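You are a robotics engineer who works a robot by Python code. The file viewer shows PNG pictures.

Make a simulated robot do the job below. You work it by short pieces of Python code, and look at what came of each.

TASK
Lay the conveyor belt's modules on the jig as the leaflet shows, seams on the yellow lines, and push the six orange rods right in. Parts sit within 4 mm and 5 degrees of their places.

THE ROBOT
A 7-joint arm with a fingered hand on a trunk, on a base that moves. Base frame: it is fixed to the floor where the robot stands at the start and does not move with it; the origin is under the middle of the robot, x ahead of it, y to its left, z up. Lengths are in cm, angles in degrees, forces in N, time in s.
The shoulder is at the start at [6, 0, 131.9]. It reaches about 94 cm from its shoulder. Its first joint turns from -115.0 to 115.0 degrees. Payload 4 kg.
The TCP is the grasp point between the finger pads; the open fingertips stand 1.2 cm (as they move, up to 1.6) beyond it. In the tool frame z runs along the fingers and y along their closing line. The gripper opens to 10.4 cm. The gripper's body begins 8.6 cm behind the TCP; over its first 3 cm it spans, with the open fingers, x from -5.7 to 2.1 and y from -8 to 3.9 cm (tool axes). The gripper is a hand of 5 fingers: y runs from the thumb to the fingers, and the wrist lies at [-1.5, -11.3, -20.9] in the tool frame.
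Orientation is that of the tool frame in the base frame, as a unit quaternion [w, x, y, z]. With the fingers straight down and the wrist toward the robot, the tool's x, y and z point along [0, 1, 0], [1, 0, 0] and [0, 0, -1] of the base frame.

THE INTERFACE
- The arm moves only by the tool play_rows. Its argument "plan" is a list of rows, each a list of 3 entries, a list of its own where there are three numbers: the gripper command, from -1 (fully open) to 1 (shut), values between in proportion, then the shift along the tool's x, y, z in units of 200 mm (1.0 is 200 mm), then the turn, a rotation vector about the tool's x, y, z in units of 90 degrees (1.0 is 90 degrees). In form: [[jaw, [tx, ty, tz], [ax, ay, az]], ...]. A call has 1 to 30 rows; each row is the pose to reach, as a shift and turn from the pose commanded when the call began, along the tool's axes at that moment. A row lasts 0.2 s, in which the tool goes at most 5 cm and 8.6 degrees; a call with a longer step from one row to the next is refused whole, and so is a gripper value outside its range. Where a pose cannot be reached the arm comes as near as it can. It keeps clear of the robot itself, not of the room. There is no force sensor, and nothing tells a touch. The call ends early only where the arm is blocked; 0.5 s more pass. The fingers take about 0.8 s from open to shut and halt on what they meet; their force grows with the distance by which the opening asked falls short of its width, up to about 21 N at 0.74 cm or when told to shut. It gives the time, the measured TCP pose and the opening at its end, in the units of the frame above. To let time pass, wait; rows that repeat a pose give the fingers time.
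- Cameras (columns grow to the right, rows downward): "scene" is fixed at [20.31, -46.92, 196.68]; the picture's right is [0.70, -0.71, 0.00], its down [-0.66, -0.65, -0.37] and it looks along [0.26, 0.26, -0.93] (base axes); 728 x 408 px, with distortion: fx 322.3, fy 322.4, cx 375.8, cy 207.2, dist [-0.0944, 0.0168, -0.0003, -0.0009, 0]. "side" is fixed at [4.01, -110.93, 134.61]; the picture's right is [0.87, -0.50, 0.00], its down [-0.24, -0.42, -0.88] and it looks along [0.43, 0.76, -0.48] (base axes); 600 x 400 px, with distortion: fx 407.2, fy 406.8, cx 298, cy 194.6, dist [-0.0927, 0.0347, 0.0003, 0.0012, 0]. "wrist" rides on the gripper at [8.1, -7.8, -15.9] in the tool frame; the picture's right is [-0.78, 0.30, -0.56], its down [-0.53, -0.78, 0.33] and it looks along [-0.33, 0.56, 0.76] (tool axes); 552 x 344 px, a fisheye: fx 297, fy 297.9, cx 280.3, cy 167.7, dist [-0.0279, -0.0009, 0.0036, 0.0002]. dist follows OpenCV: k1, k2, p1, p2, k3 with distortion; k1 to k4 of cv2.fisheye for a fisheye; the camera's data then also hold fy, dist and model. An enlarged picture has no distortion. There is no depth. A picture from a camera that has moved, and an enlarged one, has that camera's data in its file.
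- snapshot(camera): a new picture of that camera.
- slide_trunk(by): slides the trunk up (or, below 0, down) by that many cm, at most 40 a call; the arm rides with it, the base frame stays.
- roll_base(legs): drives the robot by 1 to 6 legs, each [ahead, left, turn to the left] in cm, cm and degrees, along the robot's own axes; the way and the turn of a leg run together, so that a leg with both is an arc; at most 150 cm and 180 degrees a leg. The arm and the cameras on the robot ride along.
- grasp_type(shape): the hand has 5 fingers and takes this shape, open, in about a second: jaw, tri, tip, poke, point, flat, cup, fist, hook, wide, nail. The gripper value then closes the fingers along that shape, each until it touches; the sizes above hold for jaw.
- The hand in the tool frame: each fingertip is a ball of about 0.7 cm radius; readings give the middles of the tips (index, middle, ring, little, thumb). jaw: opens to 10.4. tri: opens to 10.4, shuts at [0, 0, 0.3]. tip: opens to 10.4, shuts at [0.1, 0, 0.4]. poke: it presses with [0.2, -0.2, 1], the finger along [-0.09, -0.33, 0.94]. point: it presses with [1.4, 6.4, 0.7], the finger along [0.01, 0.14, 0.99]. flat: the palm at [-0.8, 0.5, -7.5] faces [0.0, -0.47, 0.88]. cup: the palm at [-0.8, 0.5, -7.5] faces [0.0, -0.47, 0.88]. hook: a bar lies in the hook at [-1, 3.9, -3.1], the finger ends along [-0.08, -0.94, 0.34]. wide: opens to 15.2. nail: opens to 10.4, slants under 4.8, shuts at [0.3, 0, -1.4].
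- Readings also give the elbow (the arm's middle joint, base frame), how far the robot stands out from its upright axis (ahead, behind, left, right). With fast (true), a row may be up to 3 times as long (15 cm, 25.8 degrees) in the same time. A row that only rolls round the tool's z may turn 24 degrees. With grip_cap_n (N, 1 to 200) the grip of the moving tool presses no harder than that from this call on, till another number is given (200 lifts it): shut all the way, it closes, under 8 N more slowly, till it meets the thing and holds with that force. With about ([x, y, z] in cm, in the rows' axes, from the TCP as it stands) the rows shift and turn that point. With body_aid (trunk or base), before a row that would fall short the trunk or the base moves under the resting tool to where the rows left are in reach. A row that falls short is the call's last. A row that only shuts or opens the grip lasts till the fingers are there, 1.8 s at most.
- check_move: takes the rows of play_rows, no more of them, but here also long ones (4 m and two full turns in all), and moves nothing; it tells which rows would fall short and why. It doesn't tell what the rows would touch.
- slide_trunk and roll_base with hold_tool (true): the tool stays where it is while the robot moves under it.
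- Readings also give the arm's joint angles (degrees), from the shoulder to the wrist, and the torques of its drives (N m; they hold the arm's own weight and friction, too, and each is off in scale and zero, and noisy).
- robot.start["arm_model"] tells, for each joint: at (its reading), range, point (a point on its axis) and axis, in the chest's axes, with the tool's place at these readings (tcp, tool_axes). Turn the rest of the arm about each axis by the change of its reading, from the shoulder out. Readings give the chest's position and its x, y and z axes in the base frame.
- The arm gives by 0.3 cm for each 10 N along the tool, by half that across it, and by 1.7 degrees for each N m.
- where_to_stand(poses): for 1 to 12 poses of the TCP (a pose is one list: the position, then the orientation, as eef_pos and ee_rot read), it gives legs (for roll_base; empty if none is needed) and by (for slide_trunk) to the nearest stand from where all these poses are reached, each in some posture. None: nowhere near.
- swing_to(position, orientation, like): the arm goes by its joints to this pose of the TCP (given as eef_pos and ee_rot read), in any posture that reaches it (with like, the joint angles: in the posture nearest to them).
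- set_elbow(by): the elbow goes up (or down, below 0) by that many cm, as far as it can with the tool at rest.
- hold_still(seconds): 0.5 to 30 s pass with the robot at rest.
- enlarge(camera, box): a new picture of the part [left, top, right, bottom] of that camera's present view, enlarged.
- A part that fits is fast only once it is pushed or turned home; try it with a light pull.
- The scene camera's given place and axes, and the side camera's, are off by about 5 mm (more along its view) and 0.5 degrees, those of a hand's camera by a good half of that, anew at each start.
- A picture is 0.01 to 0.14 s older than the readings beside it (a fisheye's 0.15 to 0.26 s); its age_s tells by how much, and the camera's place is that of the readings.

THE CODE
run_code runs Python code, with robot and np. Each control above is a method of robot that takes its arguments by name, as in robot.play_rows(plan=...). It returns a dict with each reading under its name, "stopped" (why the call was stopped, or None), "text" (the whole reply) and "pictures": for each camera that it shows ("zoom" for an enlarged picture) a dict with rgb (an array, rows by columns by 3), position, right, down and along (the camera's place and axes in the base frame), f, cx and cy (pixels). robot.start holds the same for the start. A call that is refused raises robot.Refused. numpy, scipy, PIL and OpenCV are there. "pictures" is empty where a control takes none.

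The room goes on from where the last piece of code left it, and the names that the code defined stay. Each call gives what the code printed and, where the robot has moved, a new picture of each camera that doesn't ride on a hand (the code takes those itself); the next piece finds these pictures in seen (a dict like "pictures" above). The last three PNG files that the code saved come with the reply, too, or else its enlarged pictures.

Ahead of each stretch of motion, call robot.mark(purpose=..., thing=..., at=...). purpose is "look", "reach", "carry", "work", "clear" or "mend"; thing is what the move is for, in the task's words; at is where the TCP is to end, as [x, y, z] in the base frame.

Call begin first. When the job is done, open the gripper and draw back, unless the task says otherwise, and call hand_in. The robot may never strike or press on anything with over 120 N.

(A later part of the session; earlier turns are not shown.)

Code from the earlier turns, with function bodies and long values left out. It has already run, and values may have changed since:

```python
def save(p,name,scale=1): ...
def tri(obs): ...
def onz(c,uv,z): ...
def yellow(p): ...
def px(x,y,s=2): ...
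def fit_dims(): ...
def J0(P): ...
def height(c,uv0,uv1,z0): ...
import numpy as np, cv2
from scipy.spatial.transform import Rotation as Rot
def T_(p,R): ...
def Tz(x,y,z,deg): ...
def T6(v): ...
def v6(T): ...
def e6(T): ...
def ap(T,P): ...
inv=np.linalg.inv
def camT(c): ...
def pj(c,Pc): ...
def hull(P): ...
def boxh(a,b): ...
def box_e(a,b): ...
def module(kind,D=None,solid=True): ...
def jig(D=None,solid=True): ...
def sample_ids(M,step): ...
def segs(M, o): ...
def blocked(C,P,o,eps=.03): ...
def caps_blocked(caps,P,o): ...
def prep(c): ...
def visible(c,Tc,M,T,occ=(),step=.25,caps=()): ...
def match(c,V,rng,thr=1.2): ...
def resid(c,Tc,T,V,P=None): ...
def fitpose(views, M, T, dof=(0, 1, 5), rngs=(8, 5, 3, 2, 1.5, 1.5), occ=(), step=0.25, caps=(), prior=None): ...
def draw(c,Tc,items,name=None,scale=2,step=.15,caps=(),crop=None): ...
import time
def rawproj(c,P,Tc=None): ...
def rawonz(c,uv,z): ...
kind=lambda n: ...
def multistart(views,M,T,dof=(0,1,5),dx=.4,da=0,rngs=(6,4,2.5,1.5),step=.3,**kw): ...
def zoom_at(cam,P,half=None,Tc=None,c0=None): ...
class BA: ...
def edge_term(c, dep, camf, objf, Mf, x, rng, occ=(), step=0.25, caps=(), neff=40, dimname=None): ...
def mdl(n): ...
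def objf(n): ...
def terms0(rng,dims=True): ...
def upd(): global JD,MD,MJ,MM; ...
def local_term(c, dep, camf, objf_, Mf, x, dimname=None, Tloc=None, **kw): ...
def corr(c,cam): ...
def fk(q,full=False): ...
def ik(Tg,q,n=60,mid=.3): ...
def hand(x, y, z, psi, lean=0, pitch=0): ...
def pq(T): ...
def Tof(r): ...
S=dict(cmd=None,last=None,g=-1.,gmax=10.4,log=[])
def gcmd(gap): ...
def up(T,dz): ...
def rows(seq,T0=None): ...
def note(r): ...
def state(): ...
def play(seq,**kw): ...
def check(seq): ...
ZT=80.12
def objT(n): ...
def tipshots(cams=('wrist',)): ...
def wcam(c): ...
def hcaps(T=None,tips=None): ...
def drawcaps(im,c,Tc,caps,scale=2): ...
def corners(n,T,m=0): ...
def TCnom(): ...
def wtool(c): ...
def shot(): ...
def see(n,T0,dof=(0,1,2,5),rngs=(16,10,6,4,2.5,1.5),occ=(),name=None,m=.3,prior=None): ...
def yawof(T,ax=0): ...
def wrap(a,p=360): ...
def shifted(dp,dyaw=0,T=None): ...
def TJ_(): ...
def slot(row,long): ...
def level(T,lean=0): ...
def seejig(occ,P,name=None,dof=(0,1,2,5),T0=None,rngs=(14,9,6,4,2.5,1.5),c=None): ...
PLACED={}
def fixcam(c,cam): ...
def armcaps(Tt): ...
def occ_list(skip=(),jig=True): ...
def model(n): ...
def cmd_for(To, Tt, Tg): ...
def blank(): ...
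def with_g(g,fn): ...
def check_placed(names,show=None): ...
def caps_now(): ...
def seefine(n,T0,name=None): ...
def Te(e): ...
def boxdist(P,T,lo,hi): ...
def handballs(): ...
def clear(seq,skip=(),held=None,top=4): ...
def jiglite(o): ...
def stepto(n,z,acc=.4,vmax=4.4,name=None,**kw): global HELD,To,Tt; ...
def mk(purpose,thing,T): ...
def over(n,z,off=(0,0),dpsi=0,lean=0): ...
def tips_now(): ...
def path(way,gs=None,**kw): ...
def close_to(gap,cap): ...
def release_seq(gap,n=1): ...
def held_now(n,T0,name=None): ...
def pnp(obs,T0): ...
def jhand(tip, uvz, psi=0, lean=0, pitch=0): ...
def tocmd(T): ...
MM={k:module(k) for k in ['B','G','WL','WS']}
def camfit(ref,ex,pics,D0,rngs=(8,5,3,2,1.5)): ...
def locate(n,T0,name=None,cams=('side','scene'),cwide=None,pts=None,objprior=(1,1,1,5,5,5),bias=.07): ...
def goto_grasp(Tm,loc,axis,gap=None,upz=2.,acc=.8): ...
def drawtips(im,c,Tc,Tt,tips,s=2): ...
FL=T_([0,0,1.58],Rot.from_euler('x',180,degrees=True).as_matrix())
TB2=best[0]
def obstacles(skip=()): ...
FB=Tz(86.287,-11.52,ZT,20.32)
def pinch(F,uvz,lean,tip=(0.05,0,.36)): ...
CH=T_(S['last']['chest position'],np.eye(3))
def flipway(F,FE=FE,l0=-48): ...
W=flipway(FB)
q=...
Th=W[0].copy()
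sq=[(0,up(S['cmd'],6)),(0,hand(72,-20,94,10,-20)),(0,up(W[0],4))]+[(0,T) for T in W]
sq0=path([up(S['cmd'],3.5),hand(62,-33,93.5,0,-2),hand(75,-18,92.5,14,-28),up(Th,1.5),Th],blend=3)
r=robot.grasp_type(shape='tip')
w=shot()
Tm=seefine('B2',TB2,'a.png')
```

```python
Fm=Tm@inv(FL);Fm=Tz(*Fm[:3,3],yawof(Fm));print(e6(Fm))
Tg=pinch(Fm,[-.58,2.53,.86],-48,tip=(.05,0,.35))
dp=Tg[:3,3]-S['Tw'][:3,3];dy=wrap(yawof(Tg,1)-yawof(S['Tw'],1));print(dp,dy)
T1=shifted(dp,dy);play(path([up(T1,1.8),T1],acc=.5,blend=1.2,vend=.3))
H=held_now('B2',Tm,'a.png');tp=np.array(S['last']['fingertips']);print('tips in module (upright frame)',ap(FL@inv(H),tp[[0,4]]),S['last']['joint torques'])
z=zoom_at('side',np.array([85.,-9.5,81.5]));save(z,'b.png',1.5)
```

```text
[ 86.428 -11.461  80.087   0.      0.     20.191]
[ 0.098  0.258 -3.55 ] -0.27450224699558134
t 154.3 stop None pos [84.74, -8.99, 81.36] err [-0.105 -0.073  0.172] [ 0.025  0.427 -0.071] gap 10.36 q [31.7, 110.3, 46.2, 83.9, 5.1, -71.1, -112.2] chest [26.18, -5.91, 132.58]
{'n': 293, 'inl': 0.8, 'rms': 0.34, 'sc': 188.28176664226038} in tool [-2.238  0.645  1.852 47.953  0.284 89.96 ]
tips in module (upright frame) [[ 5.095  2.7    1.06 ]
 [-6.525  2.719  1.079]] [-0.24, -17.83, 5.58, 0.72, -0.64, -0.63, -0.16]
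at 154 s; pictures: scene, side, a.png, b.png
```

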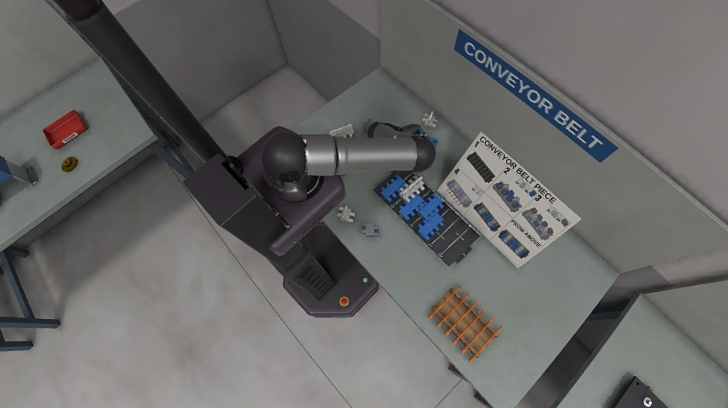

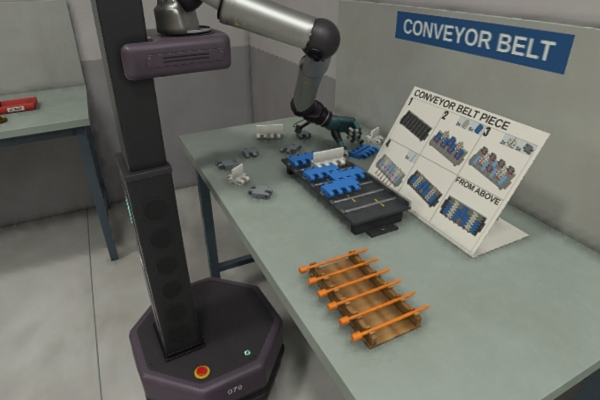

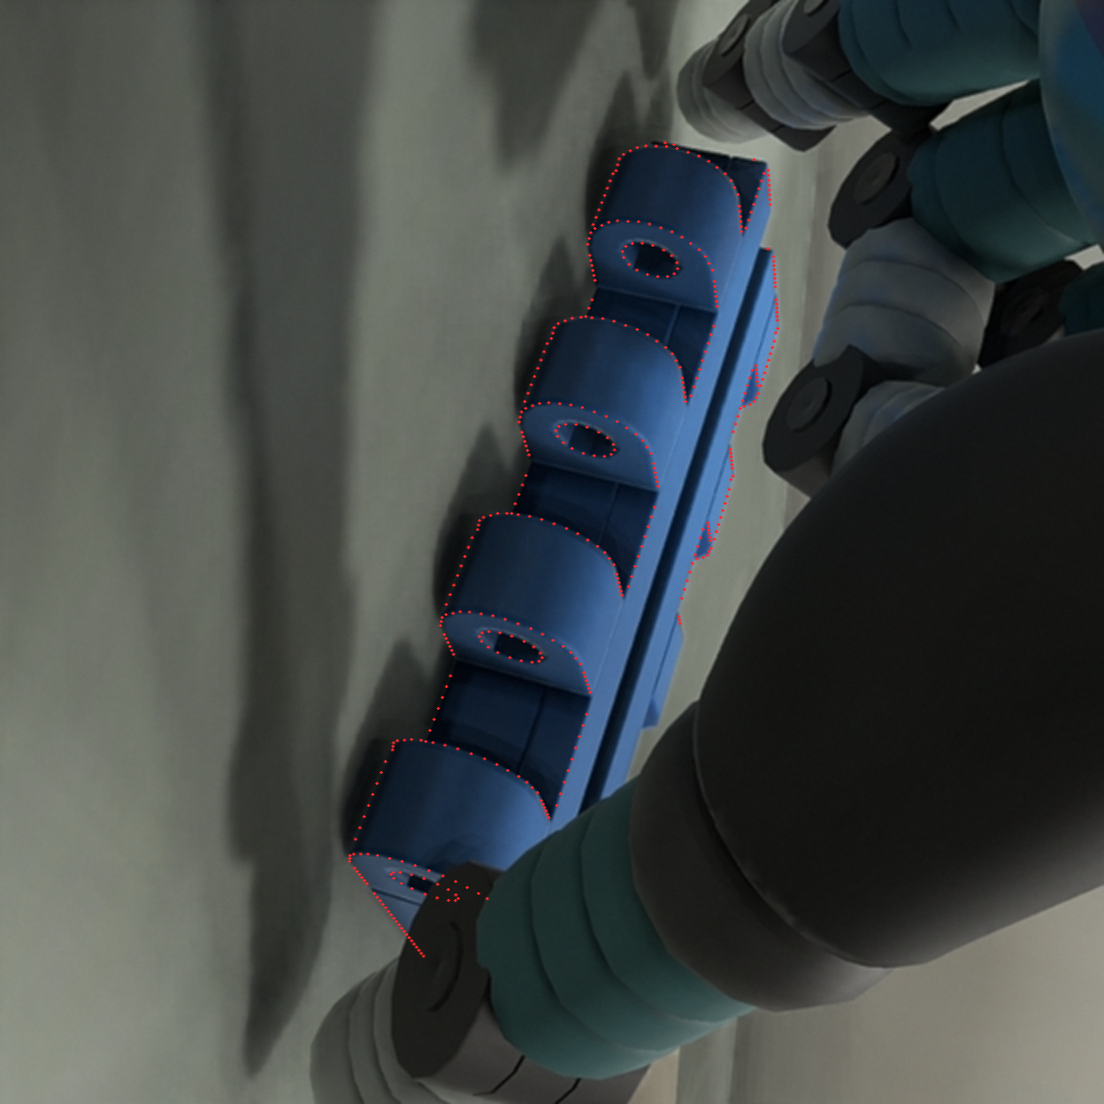

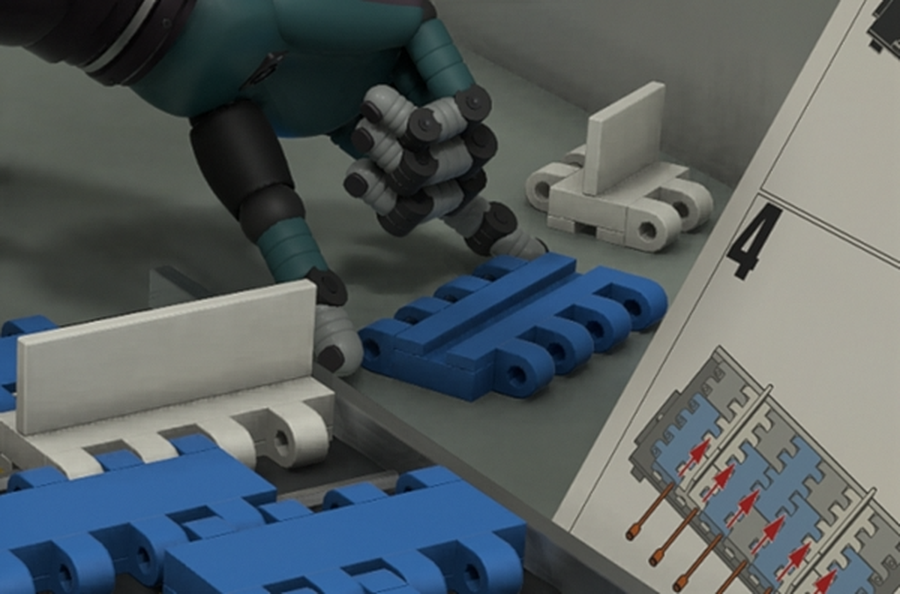

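```python
T1=shifted(Fm[:3,:3]@np.array([.05,-.13,-.16]));play(path([T1],acc=.2))
close_to(0,8)
H=held_now('B2',Tm,'a.png');tp=np.array(S['last']['fingertips']);print('tips in module (upright frame)',ap(FL@inv(H),tp[[0,4]]),S['last']['joint torques'])
z=zoom_at('side',np.array([85.,-9.5,81.5]));save(z,'b.png',1.5)
```

```text
t 155.1 stop None pos [85.07, -9.16, 81.11] err [ 0.133 -0.138  0.082] [ 0.003  0.314 -0.13 ] gap 10.36 q [31.6, 110.5, 46.2, 83.3, 5.1, -70.7, -112.1] chest [26.19, -5.91, 132.58]
t 156.8 stop None pos [85.06, -9.13, 81.12] err [ 0.123 -0.108  0.092] [ 0.175  0.378 -0.058] gap 8.06 q [31.6, 110.5, 46.2, 83.3, 5.0, -70.7, -112.0] chest [26.17, -5.9, 132.58]
[[-0.06, 4.54, 0.43], [-0.87, -0.31, -5.37], [-2.52, -0.75, -6.18], [-3.57, -0.64, -6.78], [0.08, -4.89, 0.36]]
{'n': 211, 'inl': 0.81, 'rms': 0.35, 'sc': 135.88815156419824} in tool [-2.327  0.541  1.603 47.79  -0.463 90.392]
tips in module (upright frame) [[ 3.973  2.434  0.69 ]
 [-5.458  2.48   0.63 ]] [-0.4, -17.95, 5.41, 0.75, -0.55, -0.67, -0.21]
at 157 s; pictures: scene, side, a.png, b.png
```

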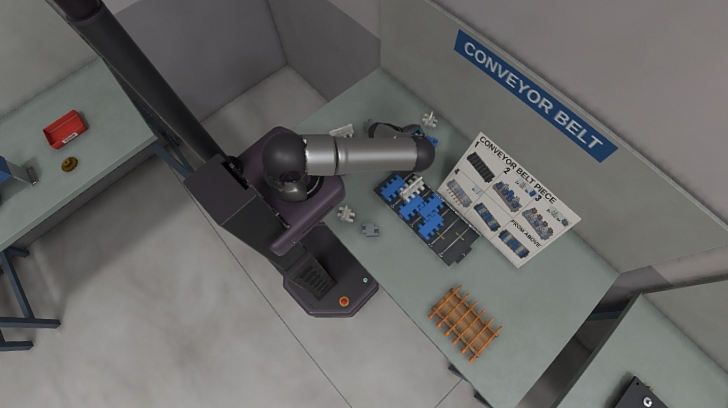

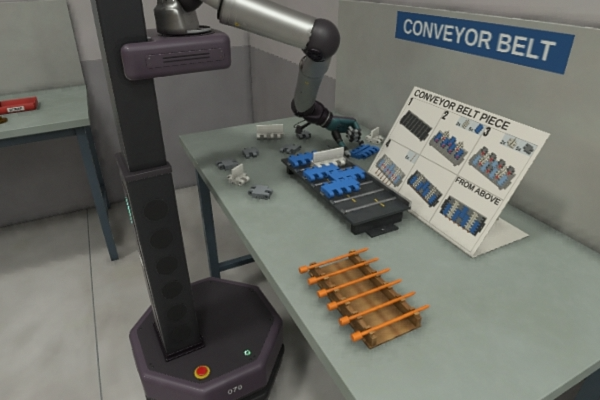

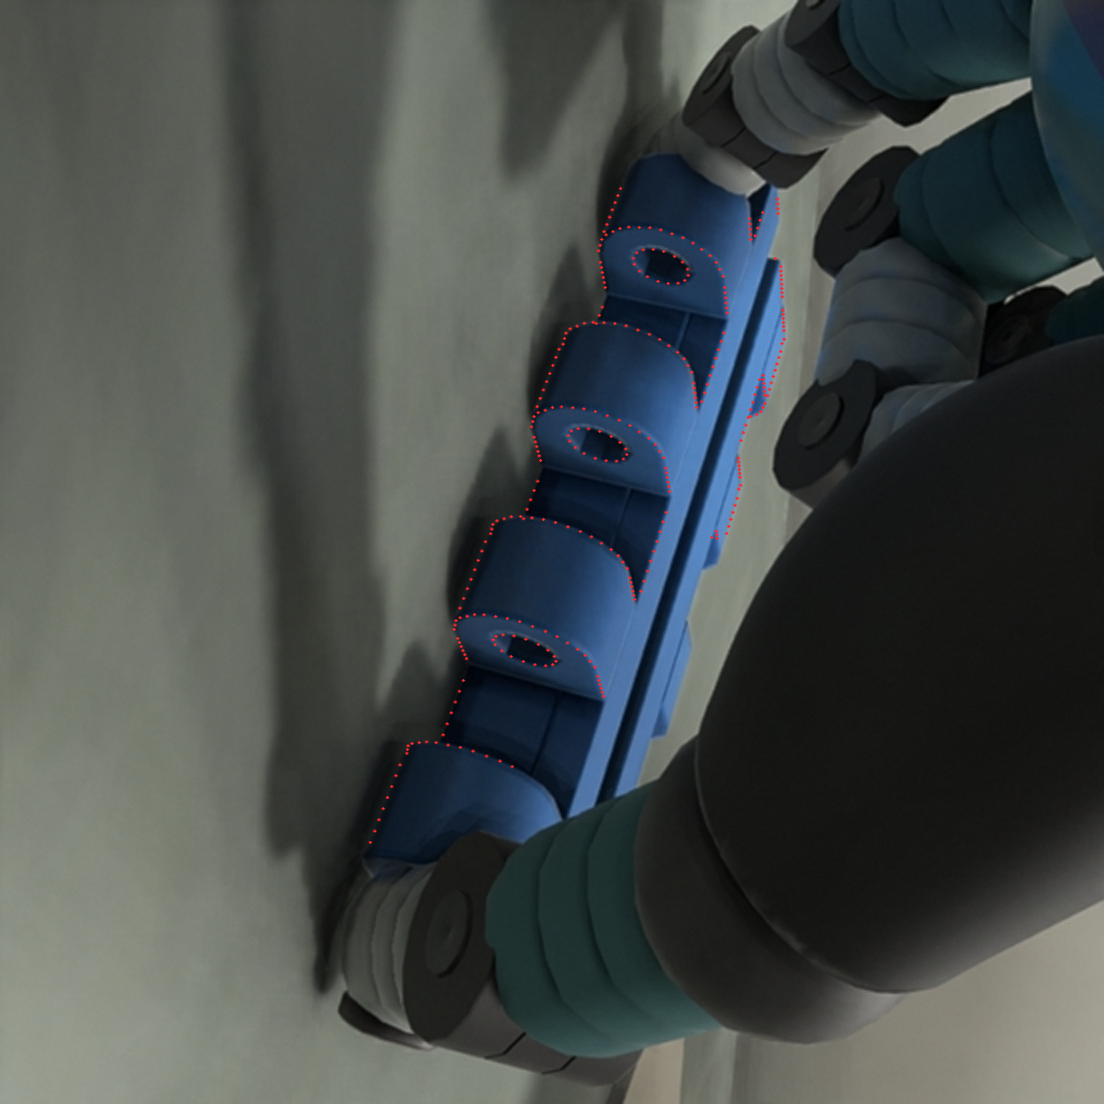

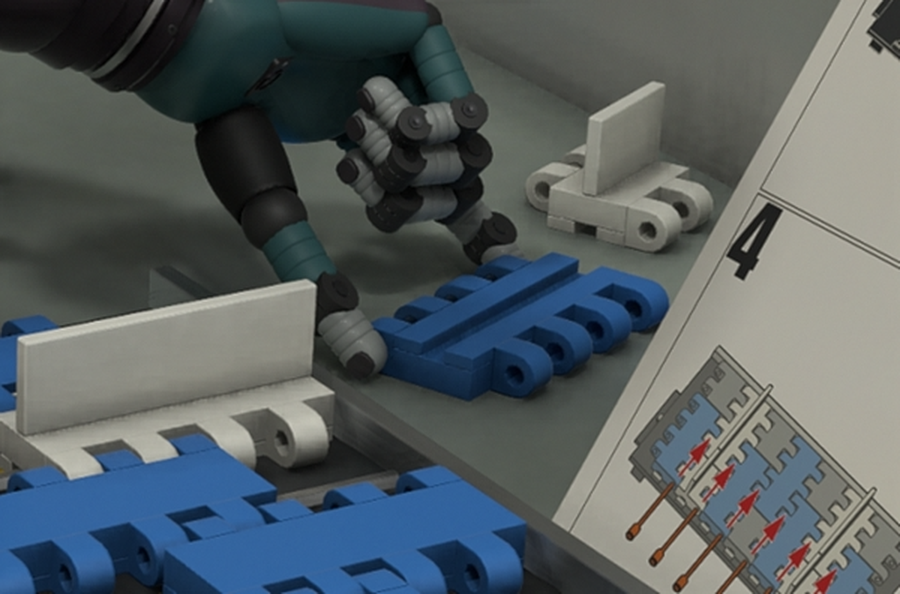

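```python
Fc=S['cmd']@inv(pinch(np.eye(4),[-.63,2.5,.84],-48));print(e6(Fc))
FE=np.array([84.0,8.0,6.])
W=flipway(Fc,FE)
HB=H.copy()
sq=path(W[1:5],vmax=1.3,wmax=4.5,acc=.25,blend=1.5);clear(sq,skip=['B2']);r=check(sq+[(1,T) for T in W[5:]])
play(sq)
H=held_now('B2',S['T']@HB,'a.png');tp=np.array(S['last']['fingertips']);print('tips in module (upright frame)',ap(FL@inv(H),tp[[0,4]]),e6(S['Tw']@H))
z=zoom_at('side',np.array([85.,-6.5,83.5]));save(z,'b.png',1.5)
```

```text
[ 86.466 -11.374  79.91   -0.      0.     20.045]
clearance [('table', (-0.1, 0)), ('G2', (2.4, 0)), ('WS1fin', (4.7, 14)), ('G1', (4.9, 0))] of 19
23 rows: every row is in reach
fingertips at the last pose, as now bent (base frame): [[88.5, 2.7, 86.0], [84.1, -3.4, 87.9], [84.0, -4.8, 86.9], [84.1, -5.9, 86.2], [79.1, 1.6, 86.1]]
t 161.8 stop None pos [85.05, -4.7, 86.43] err [-0.056  0.003 -0.092] [ 0.024  0.052 -0.122] gap 8.0 q [47.4, 95.7, 50.3, 86.8, 50.0, -14.9, -115.6] chest [26.31, -6.09, 132.59]
{'n': 188, 'inl': 0.55, 'rms': 0.24, 'sc': 84.08044137846682} in tool [-2.358  0.579  1.45  41.158  0.51  89.942]
tips in module (upright frame) [[ 3.973  2.48   0.719]
 [-5.456  2.589  0.829]] [  86.125   -6.469   84.508 -127.005   -0.537   14.275]
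at 162 s; pictures: scene, side, a.png, b.png
```

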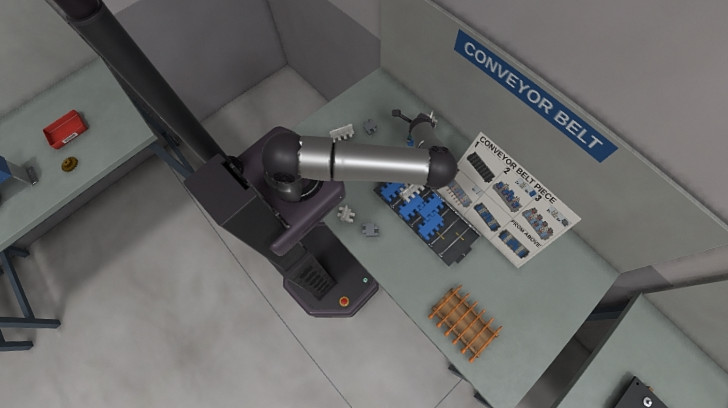

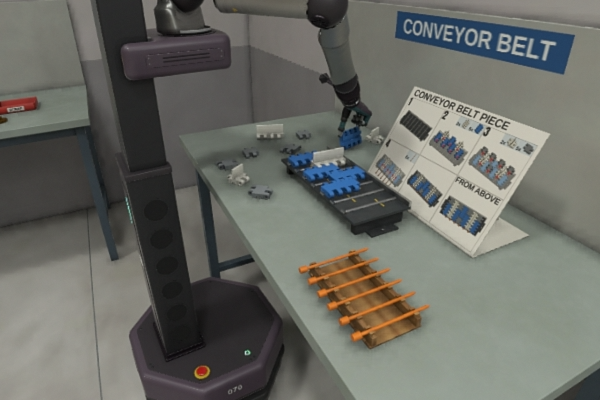

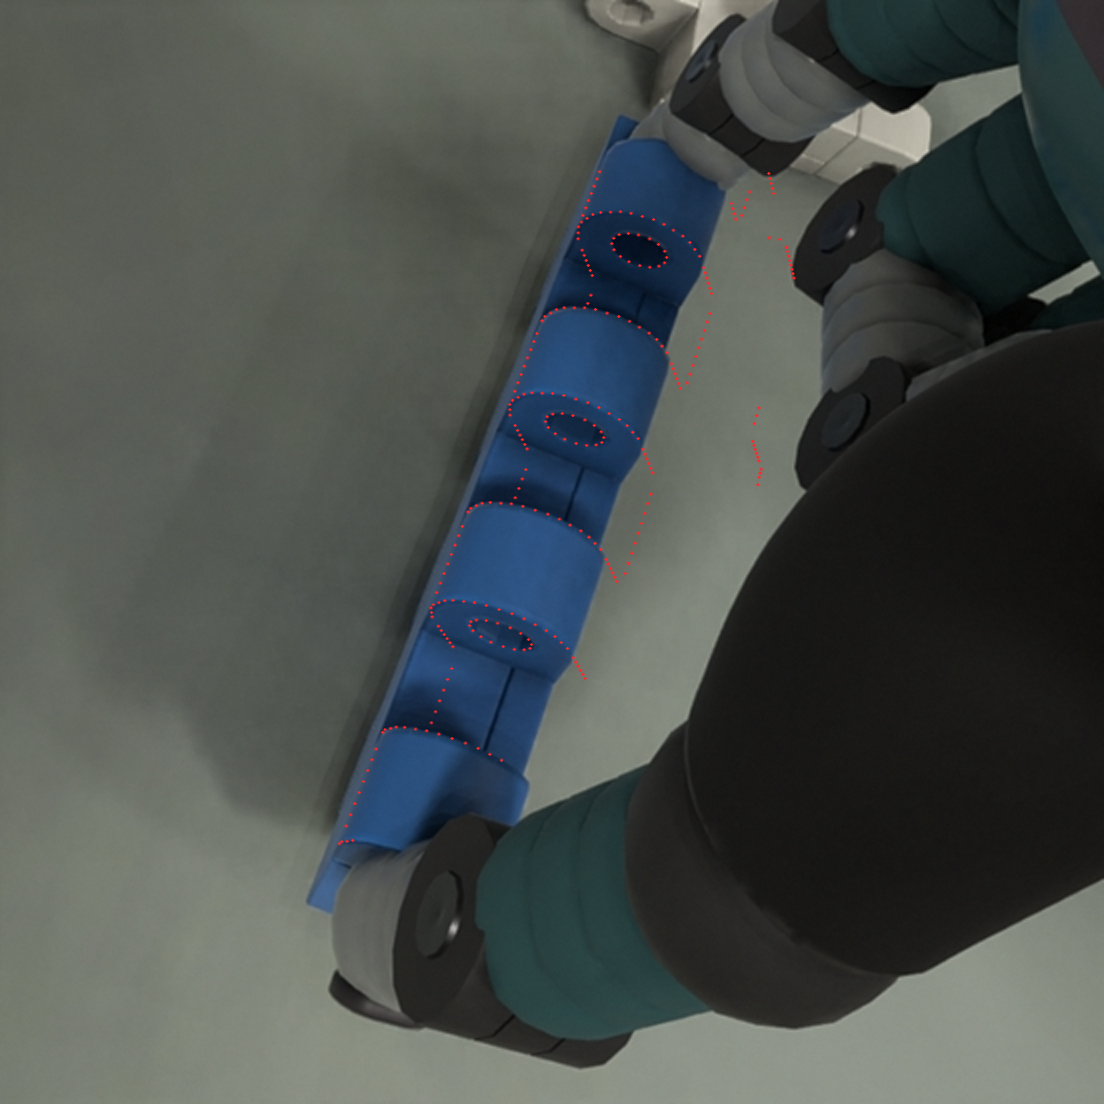

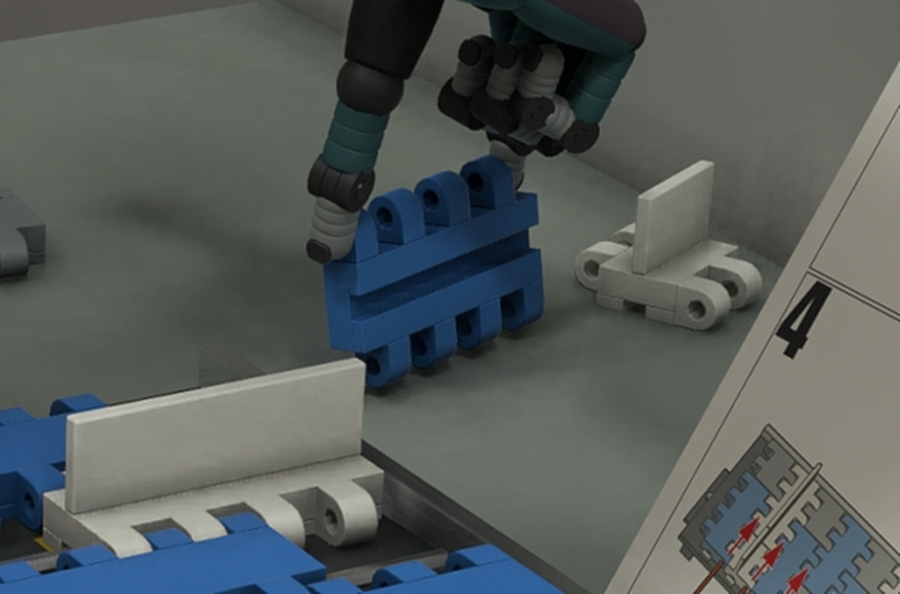

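```python
def hinge_fit(T0,angs,name=None,P=np.array([85.,-2,83.])):
    zs=zoom_at('side',ap(T0,[[0,0,0]]));w=S['w'];c=zoom_at('wrist',corners('B2',T0,1.),Tc=wcam(w),c0=w);best=None;cp=caps_now()
    for a in angs:
        A=T_([0,-2.5,.79],np.eye(3));T=T0@A@T6([0,0,0,a,0,0])@inv(A)
        T,i=fitpose([(c,wcam(c)),(zs,fixcam(zs,'side'))],MM['B'],T,dof=range(6),rngs=(10,6,4,2.5,1.5),caps=cp,occ=occ_list())
        if best is None or i['sc']>best[1]['sc']:best=(T,i,a)
    T,i,a=best;print(a,i,e6(T),'hinges',ap(T,[[.63,-2.5,.79],[0,2.5,.79]]))
    draw(zs,fixcam(zs,'side'),[(MM['B'],T)],'b.png',1.5);draw(c,wcam(c),[(MM['B'],T)],'a.png',1.5,caps=cp)
    return T
Tn=hinge_fit(S['Tw']@HB,[10,15,20,25,30,35])
```

```text
20 {'n': 615, 'inl': 0.84, 'rms': 0.34, 'sc': 417.42174939529184} [  85.825   -5.573   83.826 -100.328   -0.075   14.213] hinges [[86.132 -4.231 86.144]
 [85.747 -5.253 81.224]]
at 162 s; pictures: b.png, a.png
```

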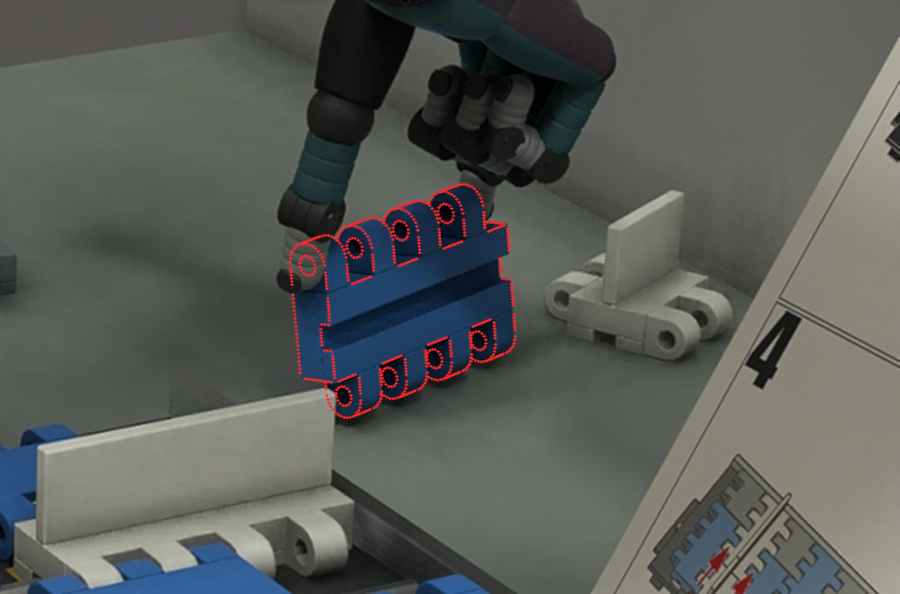

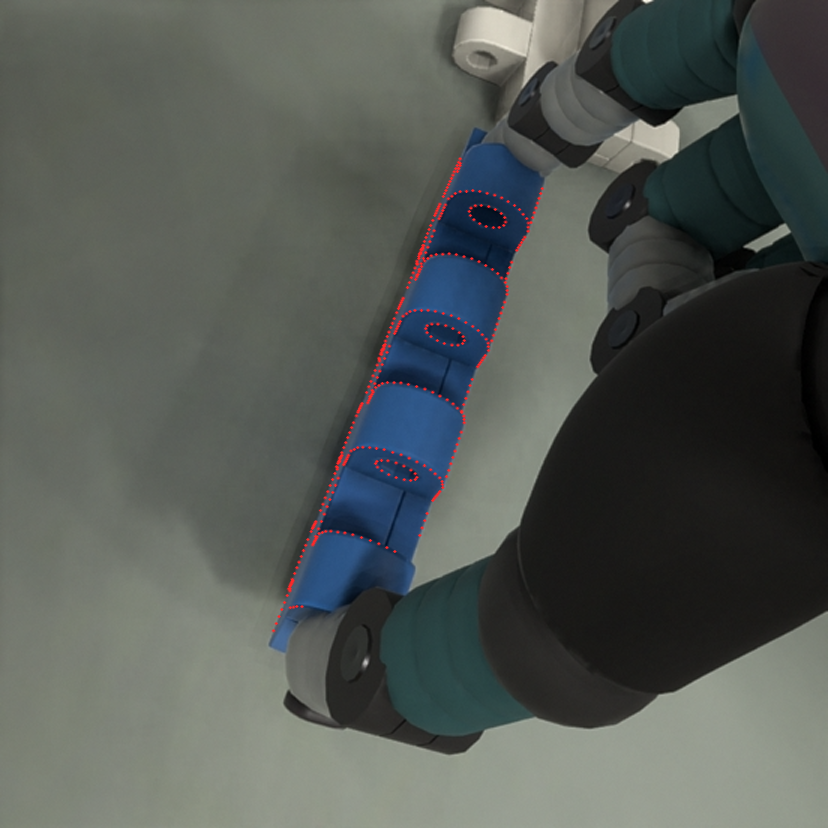

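```python
psi=yawof(S['cmd'],1);pin=ap(S['cmd'],[.05,0,.36]);F2=Tz(*pin,psi)@T_([0,-.894,-6.02],np.eye(3))
WW=[pinch(F2,[0,v,z],l) for v,z,l in[(0,6.02,34),(-.9,5.5,36),(-2.75,4.6,30),(-4.15,3.27,20),(-4.86,2.08,12),(-5.23,.88,5)]]
sq=path(WW,vmax=1.2,wmax=4,acc=.25,blend=.8);clear(sq,skip=['B2']);r=check(sq)
play(sq)
time.sleep(.3);shot()
T0=F2@Tz(.63,-2.73,0,0);T0[2,3]=ZT
Tm=seefine('B2',T0,'a.png');z=zoom_at('side',np.array([86.,-8.5,81.5]));save(z,'b.png',1.5);print(S['last']['fingertips'])
```

```text
clearance [('table', (0.1, 18)), ('leaflet', (4.1, 8)), ('WS1fin', (4.3, 8)), ('WS1', (4.7, 15))] of 19
19 rows: every row is in reach
fingertips at the last pose, as now bent (base frame): [[90.9, -9.4, 81.0], [86.7, -12.1, 87.2], [86.8, -13.7, 87.6], [87.1, -14.9, 88.0], [81.8, -11.7, 81.1]]
t 166.0 stop None pos [86.6, -10.73, 81.36] err [-0.022 -0.138 -0.035] [0.221 0.047 0.044] gap 7.92 q [49.2, 102.3, 50.6, 77.3, 52.1, -15.1, -129.2] chest [26.3, -5.96, 132.46]
B2 [86.467 -8.038 80.117 -0.738  0.602 15.23 ] {'n': 394, 'inl': 0.45, 'rms': 0.4, 'sc': 131.5846463052241}
[[0.08, 4.54, 0.43], [-0.87, -0.18, -5.88], [-2.52, -0.55, -6.5], [-3.74, -0.49, -7.02], [0.08, -4.89, 0.36]]
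at 166 s; pictures: scene, side, a.png, b.png
```

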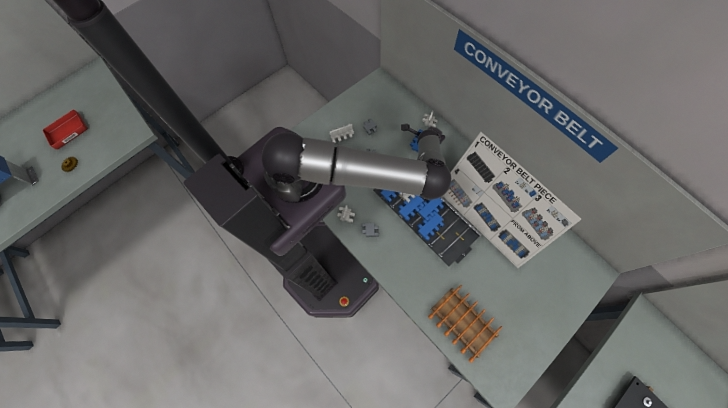

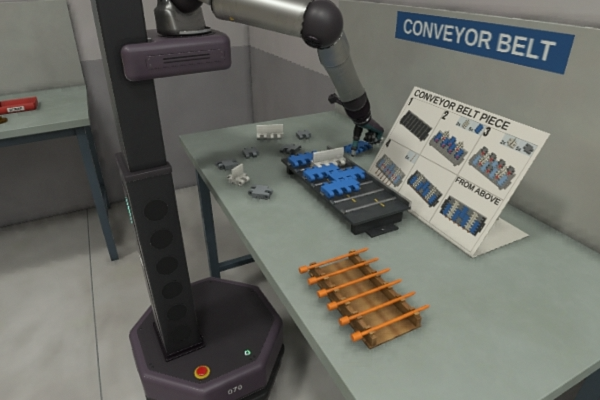

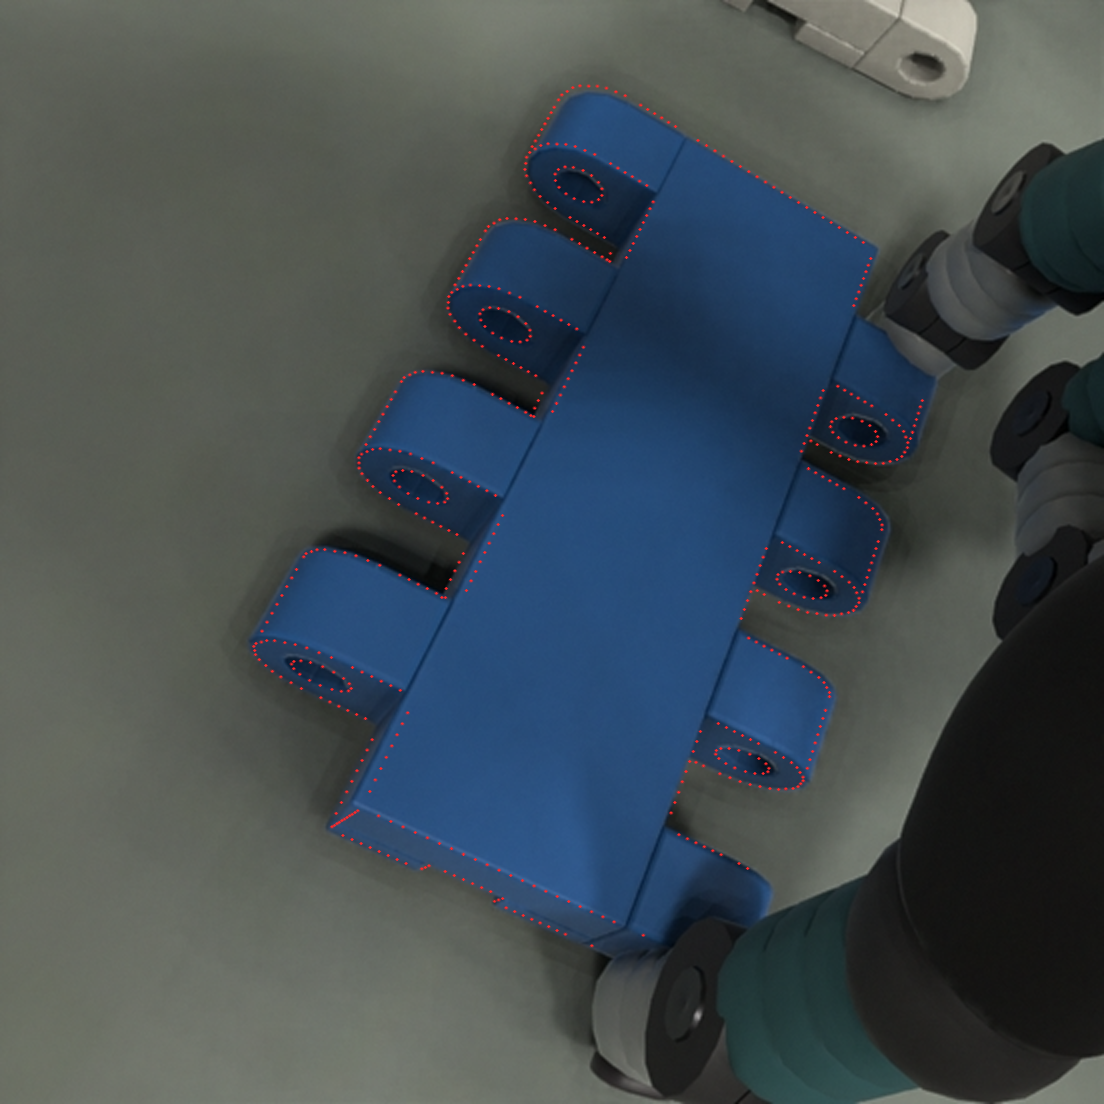

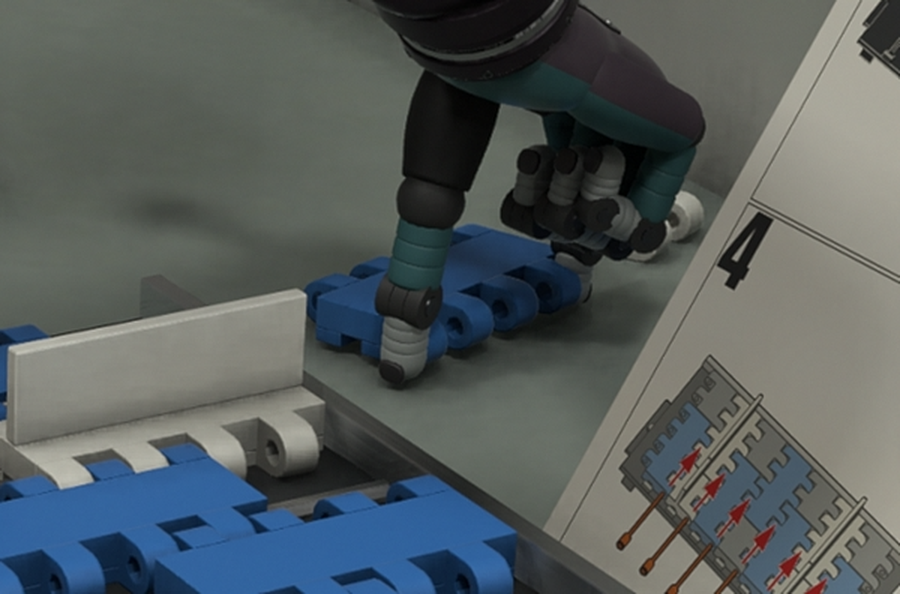

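```python
TJ=TJ_()
def pw(x,y,z,psi,lean=0): return pinch(Tz(x,y,z,psi),[0,0,0],lean)
mk('carry','long blue module',pinch(TJ,[-2.55-.63,-17.5,.85],0))
way=[pw(85.8,-9.8,88,14,3),pw(81,-12.5,96.3,9,0),pw(69.5,-21,97.3,2,0),pw(61.5,-34,95,-3,3),pinch(TJ,[-2.55-.63,-11.7,7.0],14)]
sq=path(way,vmax=1.9,wmax=3.5,acc=.25,blend=4)
Hh=T_([0,0,3.6],Rot.from_euler('y',0).as_matrix())
# clearance of hand and of the hanging module
clear(sq,skip=['B2'],top=5)
res={}
for k,(g,T) in enumerate(sq[6:]):
    F=Tz(*ap(T,[.05,0,.36]),yawof(T,1));P=ap(F,[[u,v,-5.8] for u in np.linspace(-4.3,5.6,6) for v in(-.8,1.6)])
    for n,To_,lo,hi in obstacles(['B2']):
        d=boxdist(P,To_,lo,hi).min()
        if n not in res or d<res[n][0]:res[n]=(round(float(d),1),k+6)
print(sorted(res.items(),key=lambda x:x[1][0])[:6]);r=check(sq)
```

```text
clearance [('table', (0.3, 0)), ('WS1', (4.7, 0)), ('WS1fin', (4.9, 0)), ('B5', (5.5, 33)), ('deck', (6.2, 36))] of 37
[('B5', (0.4, 32)), ('table', (1.1, 6)), ('deck', (1.2, 35)), ('WL2fin', (2.1, 21)), ('B3', (2.3, 29)), ('B4', (3.6, 26))]
37 rows: every row is in reach
fingertips at the last pose, as now bent (base frame): [[63.1, -42.6, 91.6], [58.3, -44.8, 97.5], [57.9, -46.4, 97.7], [57.8, -47.7, 97.9], [53.7, -42.0, 91.7]]
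at 166 s; pictures: scene, side
```

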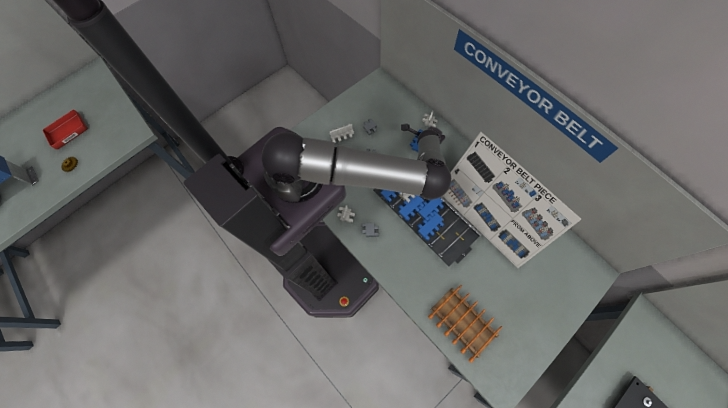

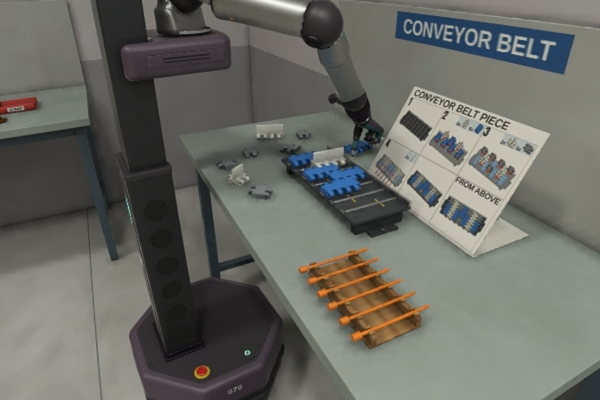

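```python
play(path([pw(86.1,-9.6,84.5,14,4),pw(85.6,-9.6,87.2,13,2)],vmax=1.5,acc=.3,blend=1.5))
time.sleep(.3);shot()
def hinge_fit(angs,lean_ref=None,psi=None):
    # module hanging from the pinch on its right hinge row; a: degrees raised from flat
    Tw=S['Tw'];F=Tz(*ap(Tw,[.05,-.15,.36]),yawof(Tw,1));w=S['w'];best=None;cp=caps_now()
    mkT=lambda a:F@T6([0,0,0,-a,0,0])@T_([.63,2.5,-.79],np.eye(3))
    Pz=np.vstack([corners('B2',mkT(a),.3) for a in angs]);zs=zoom_at('side',Pz);c=zoom_at('wrist',Pz,Tc=wcam(w),c0=w)
    for a in angs:
        T,i=fitpose([(c,wcam(c)),(zs,fixcam(zs,'side'))],MM['B'],mkT(a),dof=range(6),rngs=(10,6,4,2.5,1.5),caps=cp,occ=occ_list(['B2']))
        if best is None or i['sc']>best[1]['sc']:best=(T,i,a)
    T,i,a=best;print(a,i,e6(T),'hinges in jig',ap(inv(TJ)@T,[[-.63,-2.5,.79],[0,2.5,.79]]),'tips',ap(inv(T)@Tw,np.array(S['last']['fingertips'])[[0,4]]))
    draw(zs,fixcam(zs,'side'),[(MM['B'],T)],'b.png',1.5);draw(c,wcam(c),[(MM['B'],T)],'a.png',1.2,caps=cp)
    return T
Tn=hinge_fit([65,72,80,88])
```

```text
t 168.4 stop None pos [85.61, -9.56, 87.45] err [-0.004  0.101 -0.108] [0.038 0.021 0.003] gap 7.91 q [53.3, 97.8, 56.4, 89.5, 45.7, -26.7, -123.4] chest [26.3, -5.96, 132.49]
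65 {'n': 676, 'inl': 0.29, 'rms': 0.33, 'sc': 152.33773984636758} [ 86.104  -9.129  84.723 -62.211   0.445  12.877] hinges in jig [[21.79  22.429  2.72 ]
 [21.71  24.834 -1.708]] tips [[ 4.021 -2.331  0.794]
 [-5.41  -2.336  0.77 ]]
at 168 s; pictures: scene, side, b.png, a.png
```

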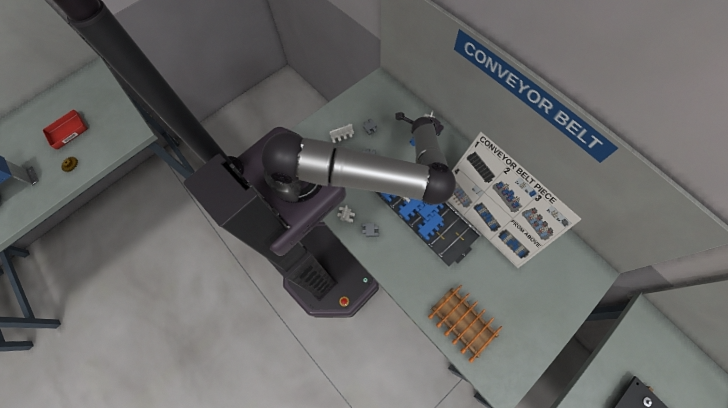

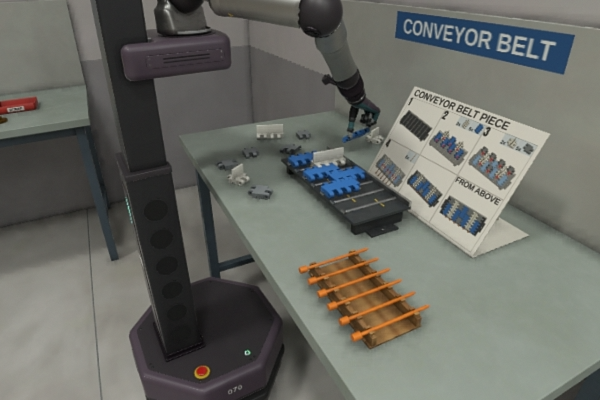

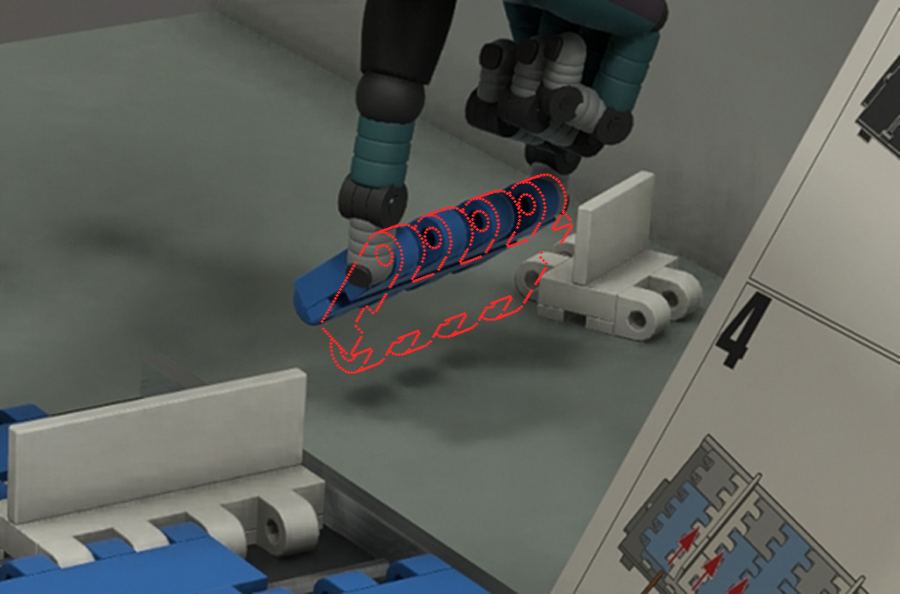

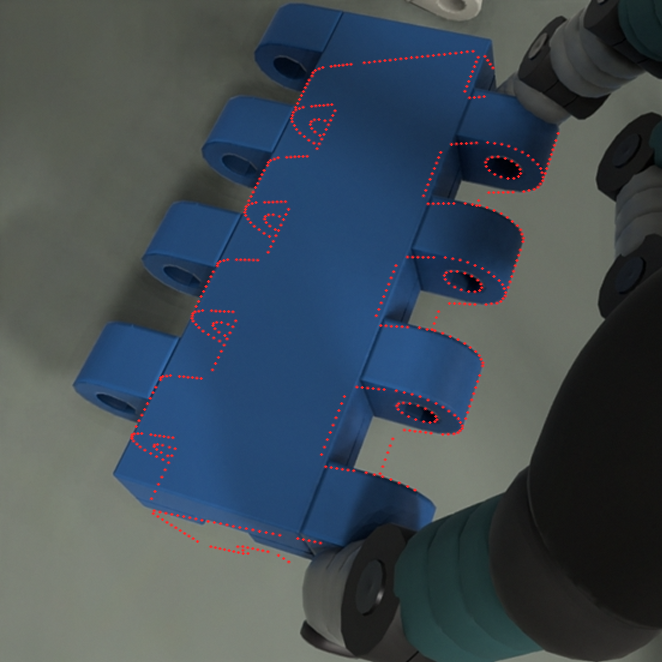

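```python
Tn=hinge_fit([20,27,34,41])
way=[pw(84,-10.8,93,11,1),pw(79.5,-14,96.5,8,0),pw(69.5,-21.5,97.3,2,0),pw(61,-36,95,-3,3),pinch(TJ,[-2.55-.63,-15.3,7.0],6)]
sq=path(way,vmax=2.1,wmax=3.5,acc=.25,blend=4);clear(sq,skip=['B2'],top=3)
res={}
for k,(g,T) in enumerate(sq):
    F=Tz(*ap(T,[.05,0,.36]),yawof(T,1));P=ap(F,[[u,5*np.cos(a),-5*np.sin(a)] for u in np.linspace(-4.3,5.6,6) for a in np.radians([20,45,70,90])])
    for n,To_,lo,hi in obstacles(['B2']):
        d=boxdist(P,To_,lo,hi).min()-.8
        if n not in res or d<res[n][0]:res[n]=(round(float(d),1),k)
print(sorted(res.items(),key=lambda x:x[1][0])[:6]);r=check(sq)
```

```text
41 {'n': 695, 'inl': 0.61, 'rms': 0.43, 'sc': 305.7507485038036} [ 85.891  -8.17   85.154 -38.601   0.365  12.858] hinges in jig [[21.793 22.417  2.747]
 [21.287 26.34  -0.376]] tips [[ 4.021 -2.312  0.709]
 [-5.409 -2.337  0.697]]
clearance [('WS1fin', (6.0, 0)), ('deck', (6.2, 32)), ('table', (6.4, 0))] of 34
[('deck', (1.2, 32)), ('table', (1.4, 0)), ('B5', (1.6, 27)), ('WL2fin', (2.3, 15)), ('B3', (3.2, 24)), ('WS1fin', (3.9, 0))]
34 rows: every row is in reach
fingertips at the last pose, as now bent (base frame): [[62.9, -46.1, 91.6], [58.1, -47.5, 97.8], [57.7, -49.1, 98.2], [57.6, -50.4, 98.6], [53.5, -45.6, 91.7]]
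at 168 s; pictures: scene, side, b.png, a.png
```

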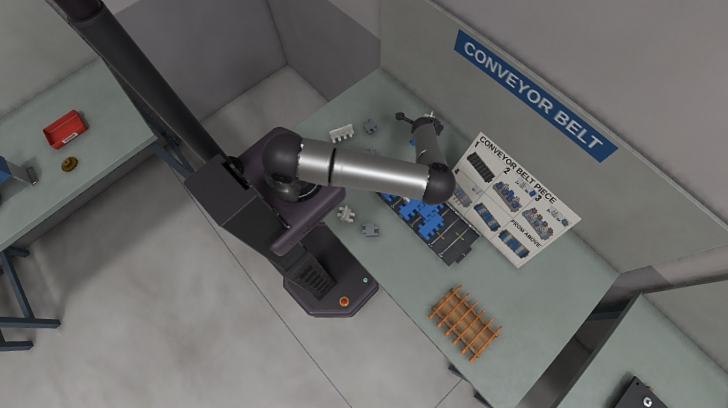

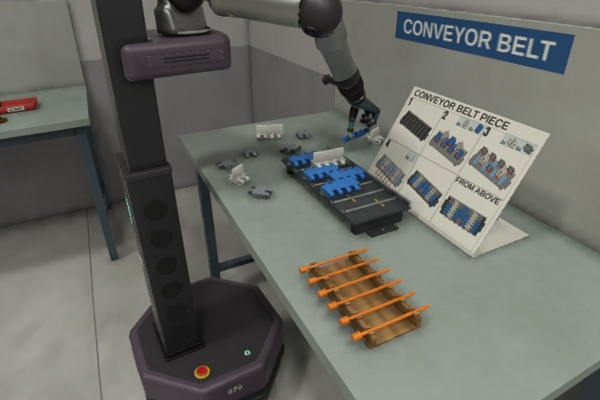

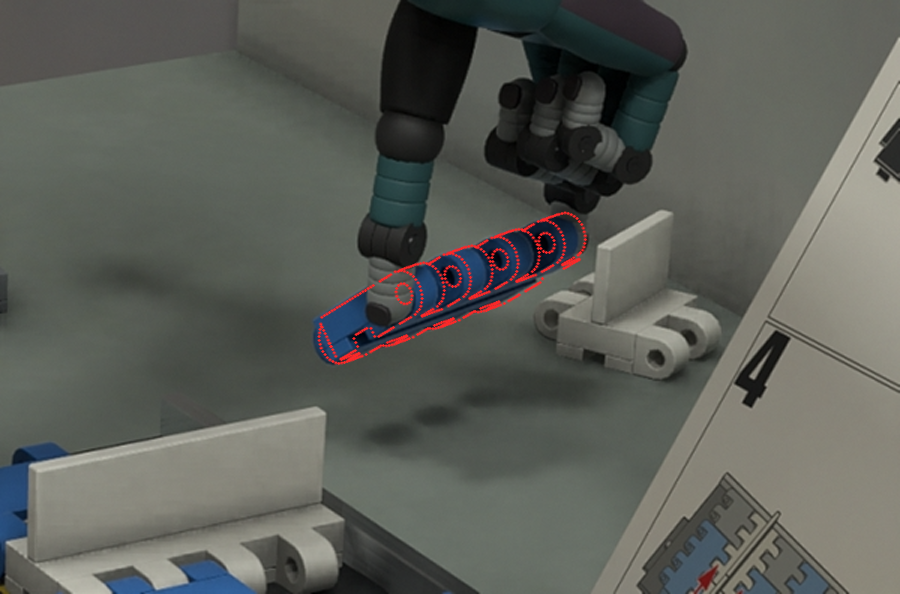

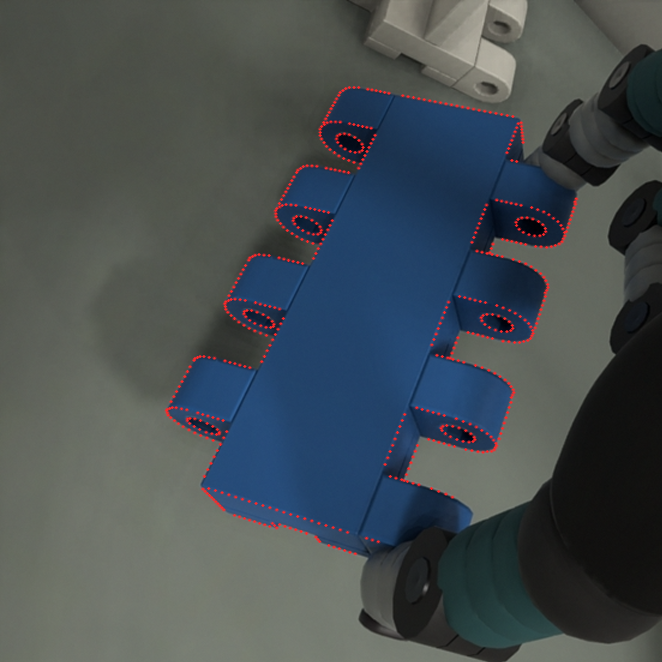

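```python
sq=path(way,vmax=2.4,wmax=4,acc=.3,blend=4);print(len(sq))
play(sq);time.sleep(.3);shot();Tn=hinge_fit([35,45,55,65,75,85])
```

```text
30
t 175.1 stop None pos [58.37, -46.09, 92.04] err [-0.096 -0.085  0.1  ] [ 0.079 -0.067 -0.045] gap 7.97 q [88.0, 71.4, 22.0, 90.2, 46.1, 23.2, -119.1] chest [26.09, -6.11, 132.28]
45 {'n': 671, 'inl': 0.79, 'rms': 0.39, 'sc': 403.17679757965817} [ 58.989 -45.128  89.409 -47.14    0.498  -2.732] hinges in jig [[ -3.307 -15.61    7.197]
 [ -2.747 -12.202   3.527]] tips [[ 3.967 -2.332  0.797]
 [-5.373 -2.246  0.853]]
at 175 s; pictures: scene, side, b.png, a.png
```

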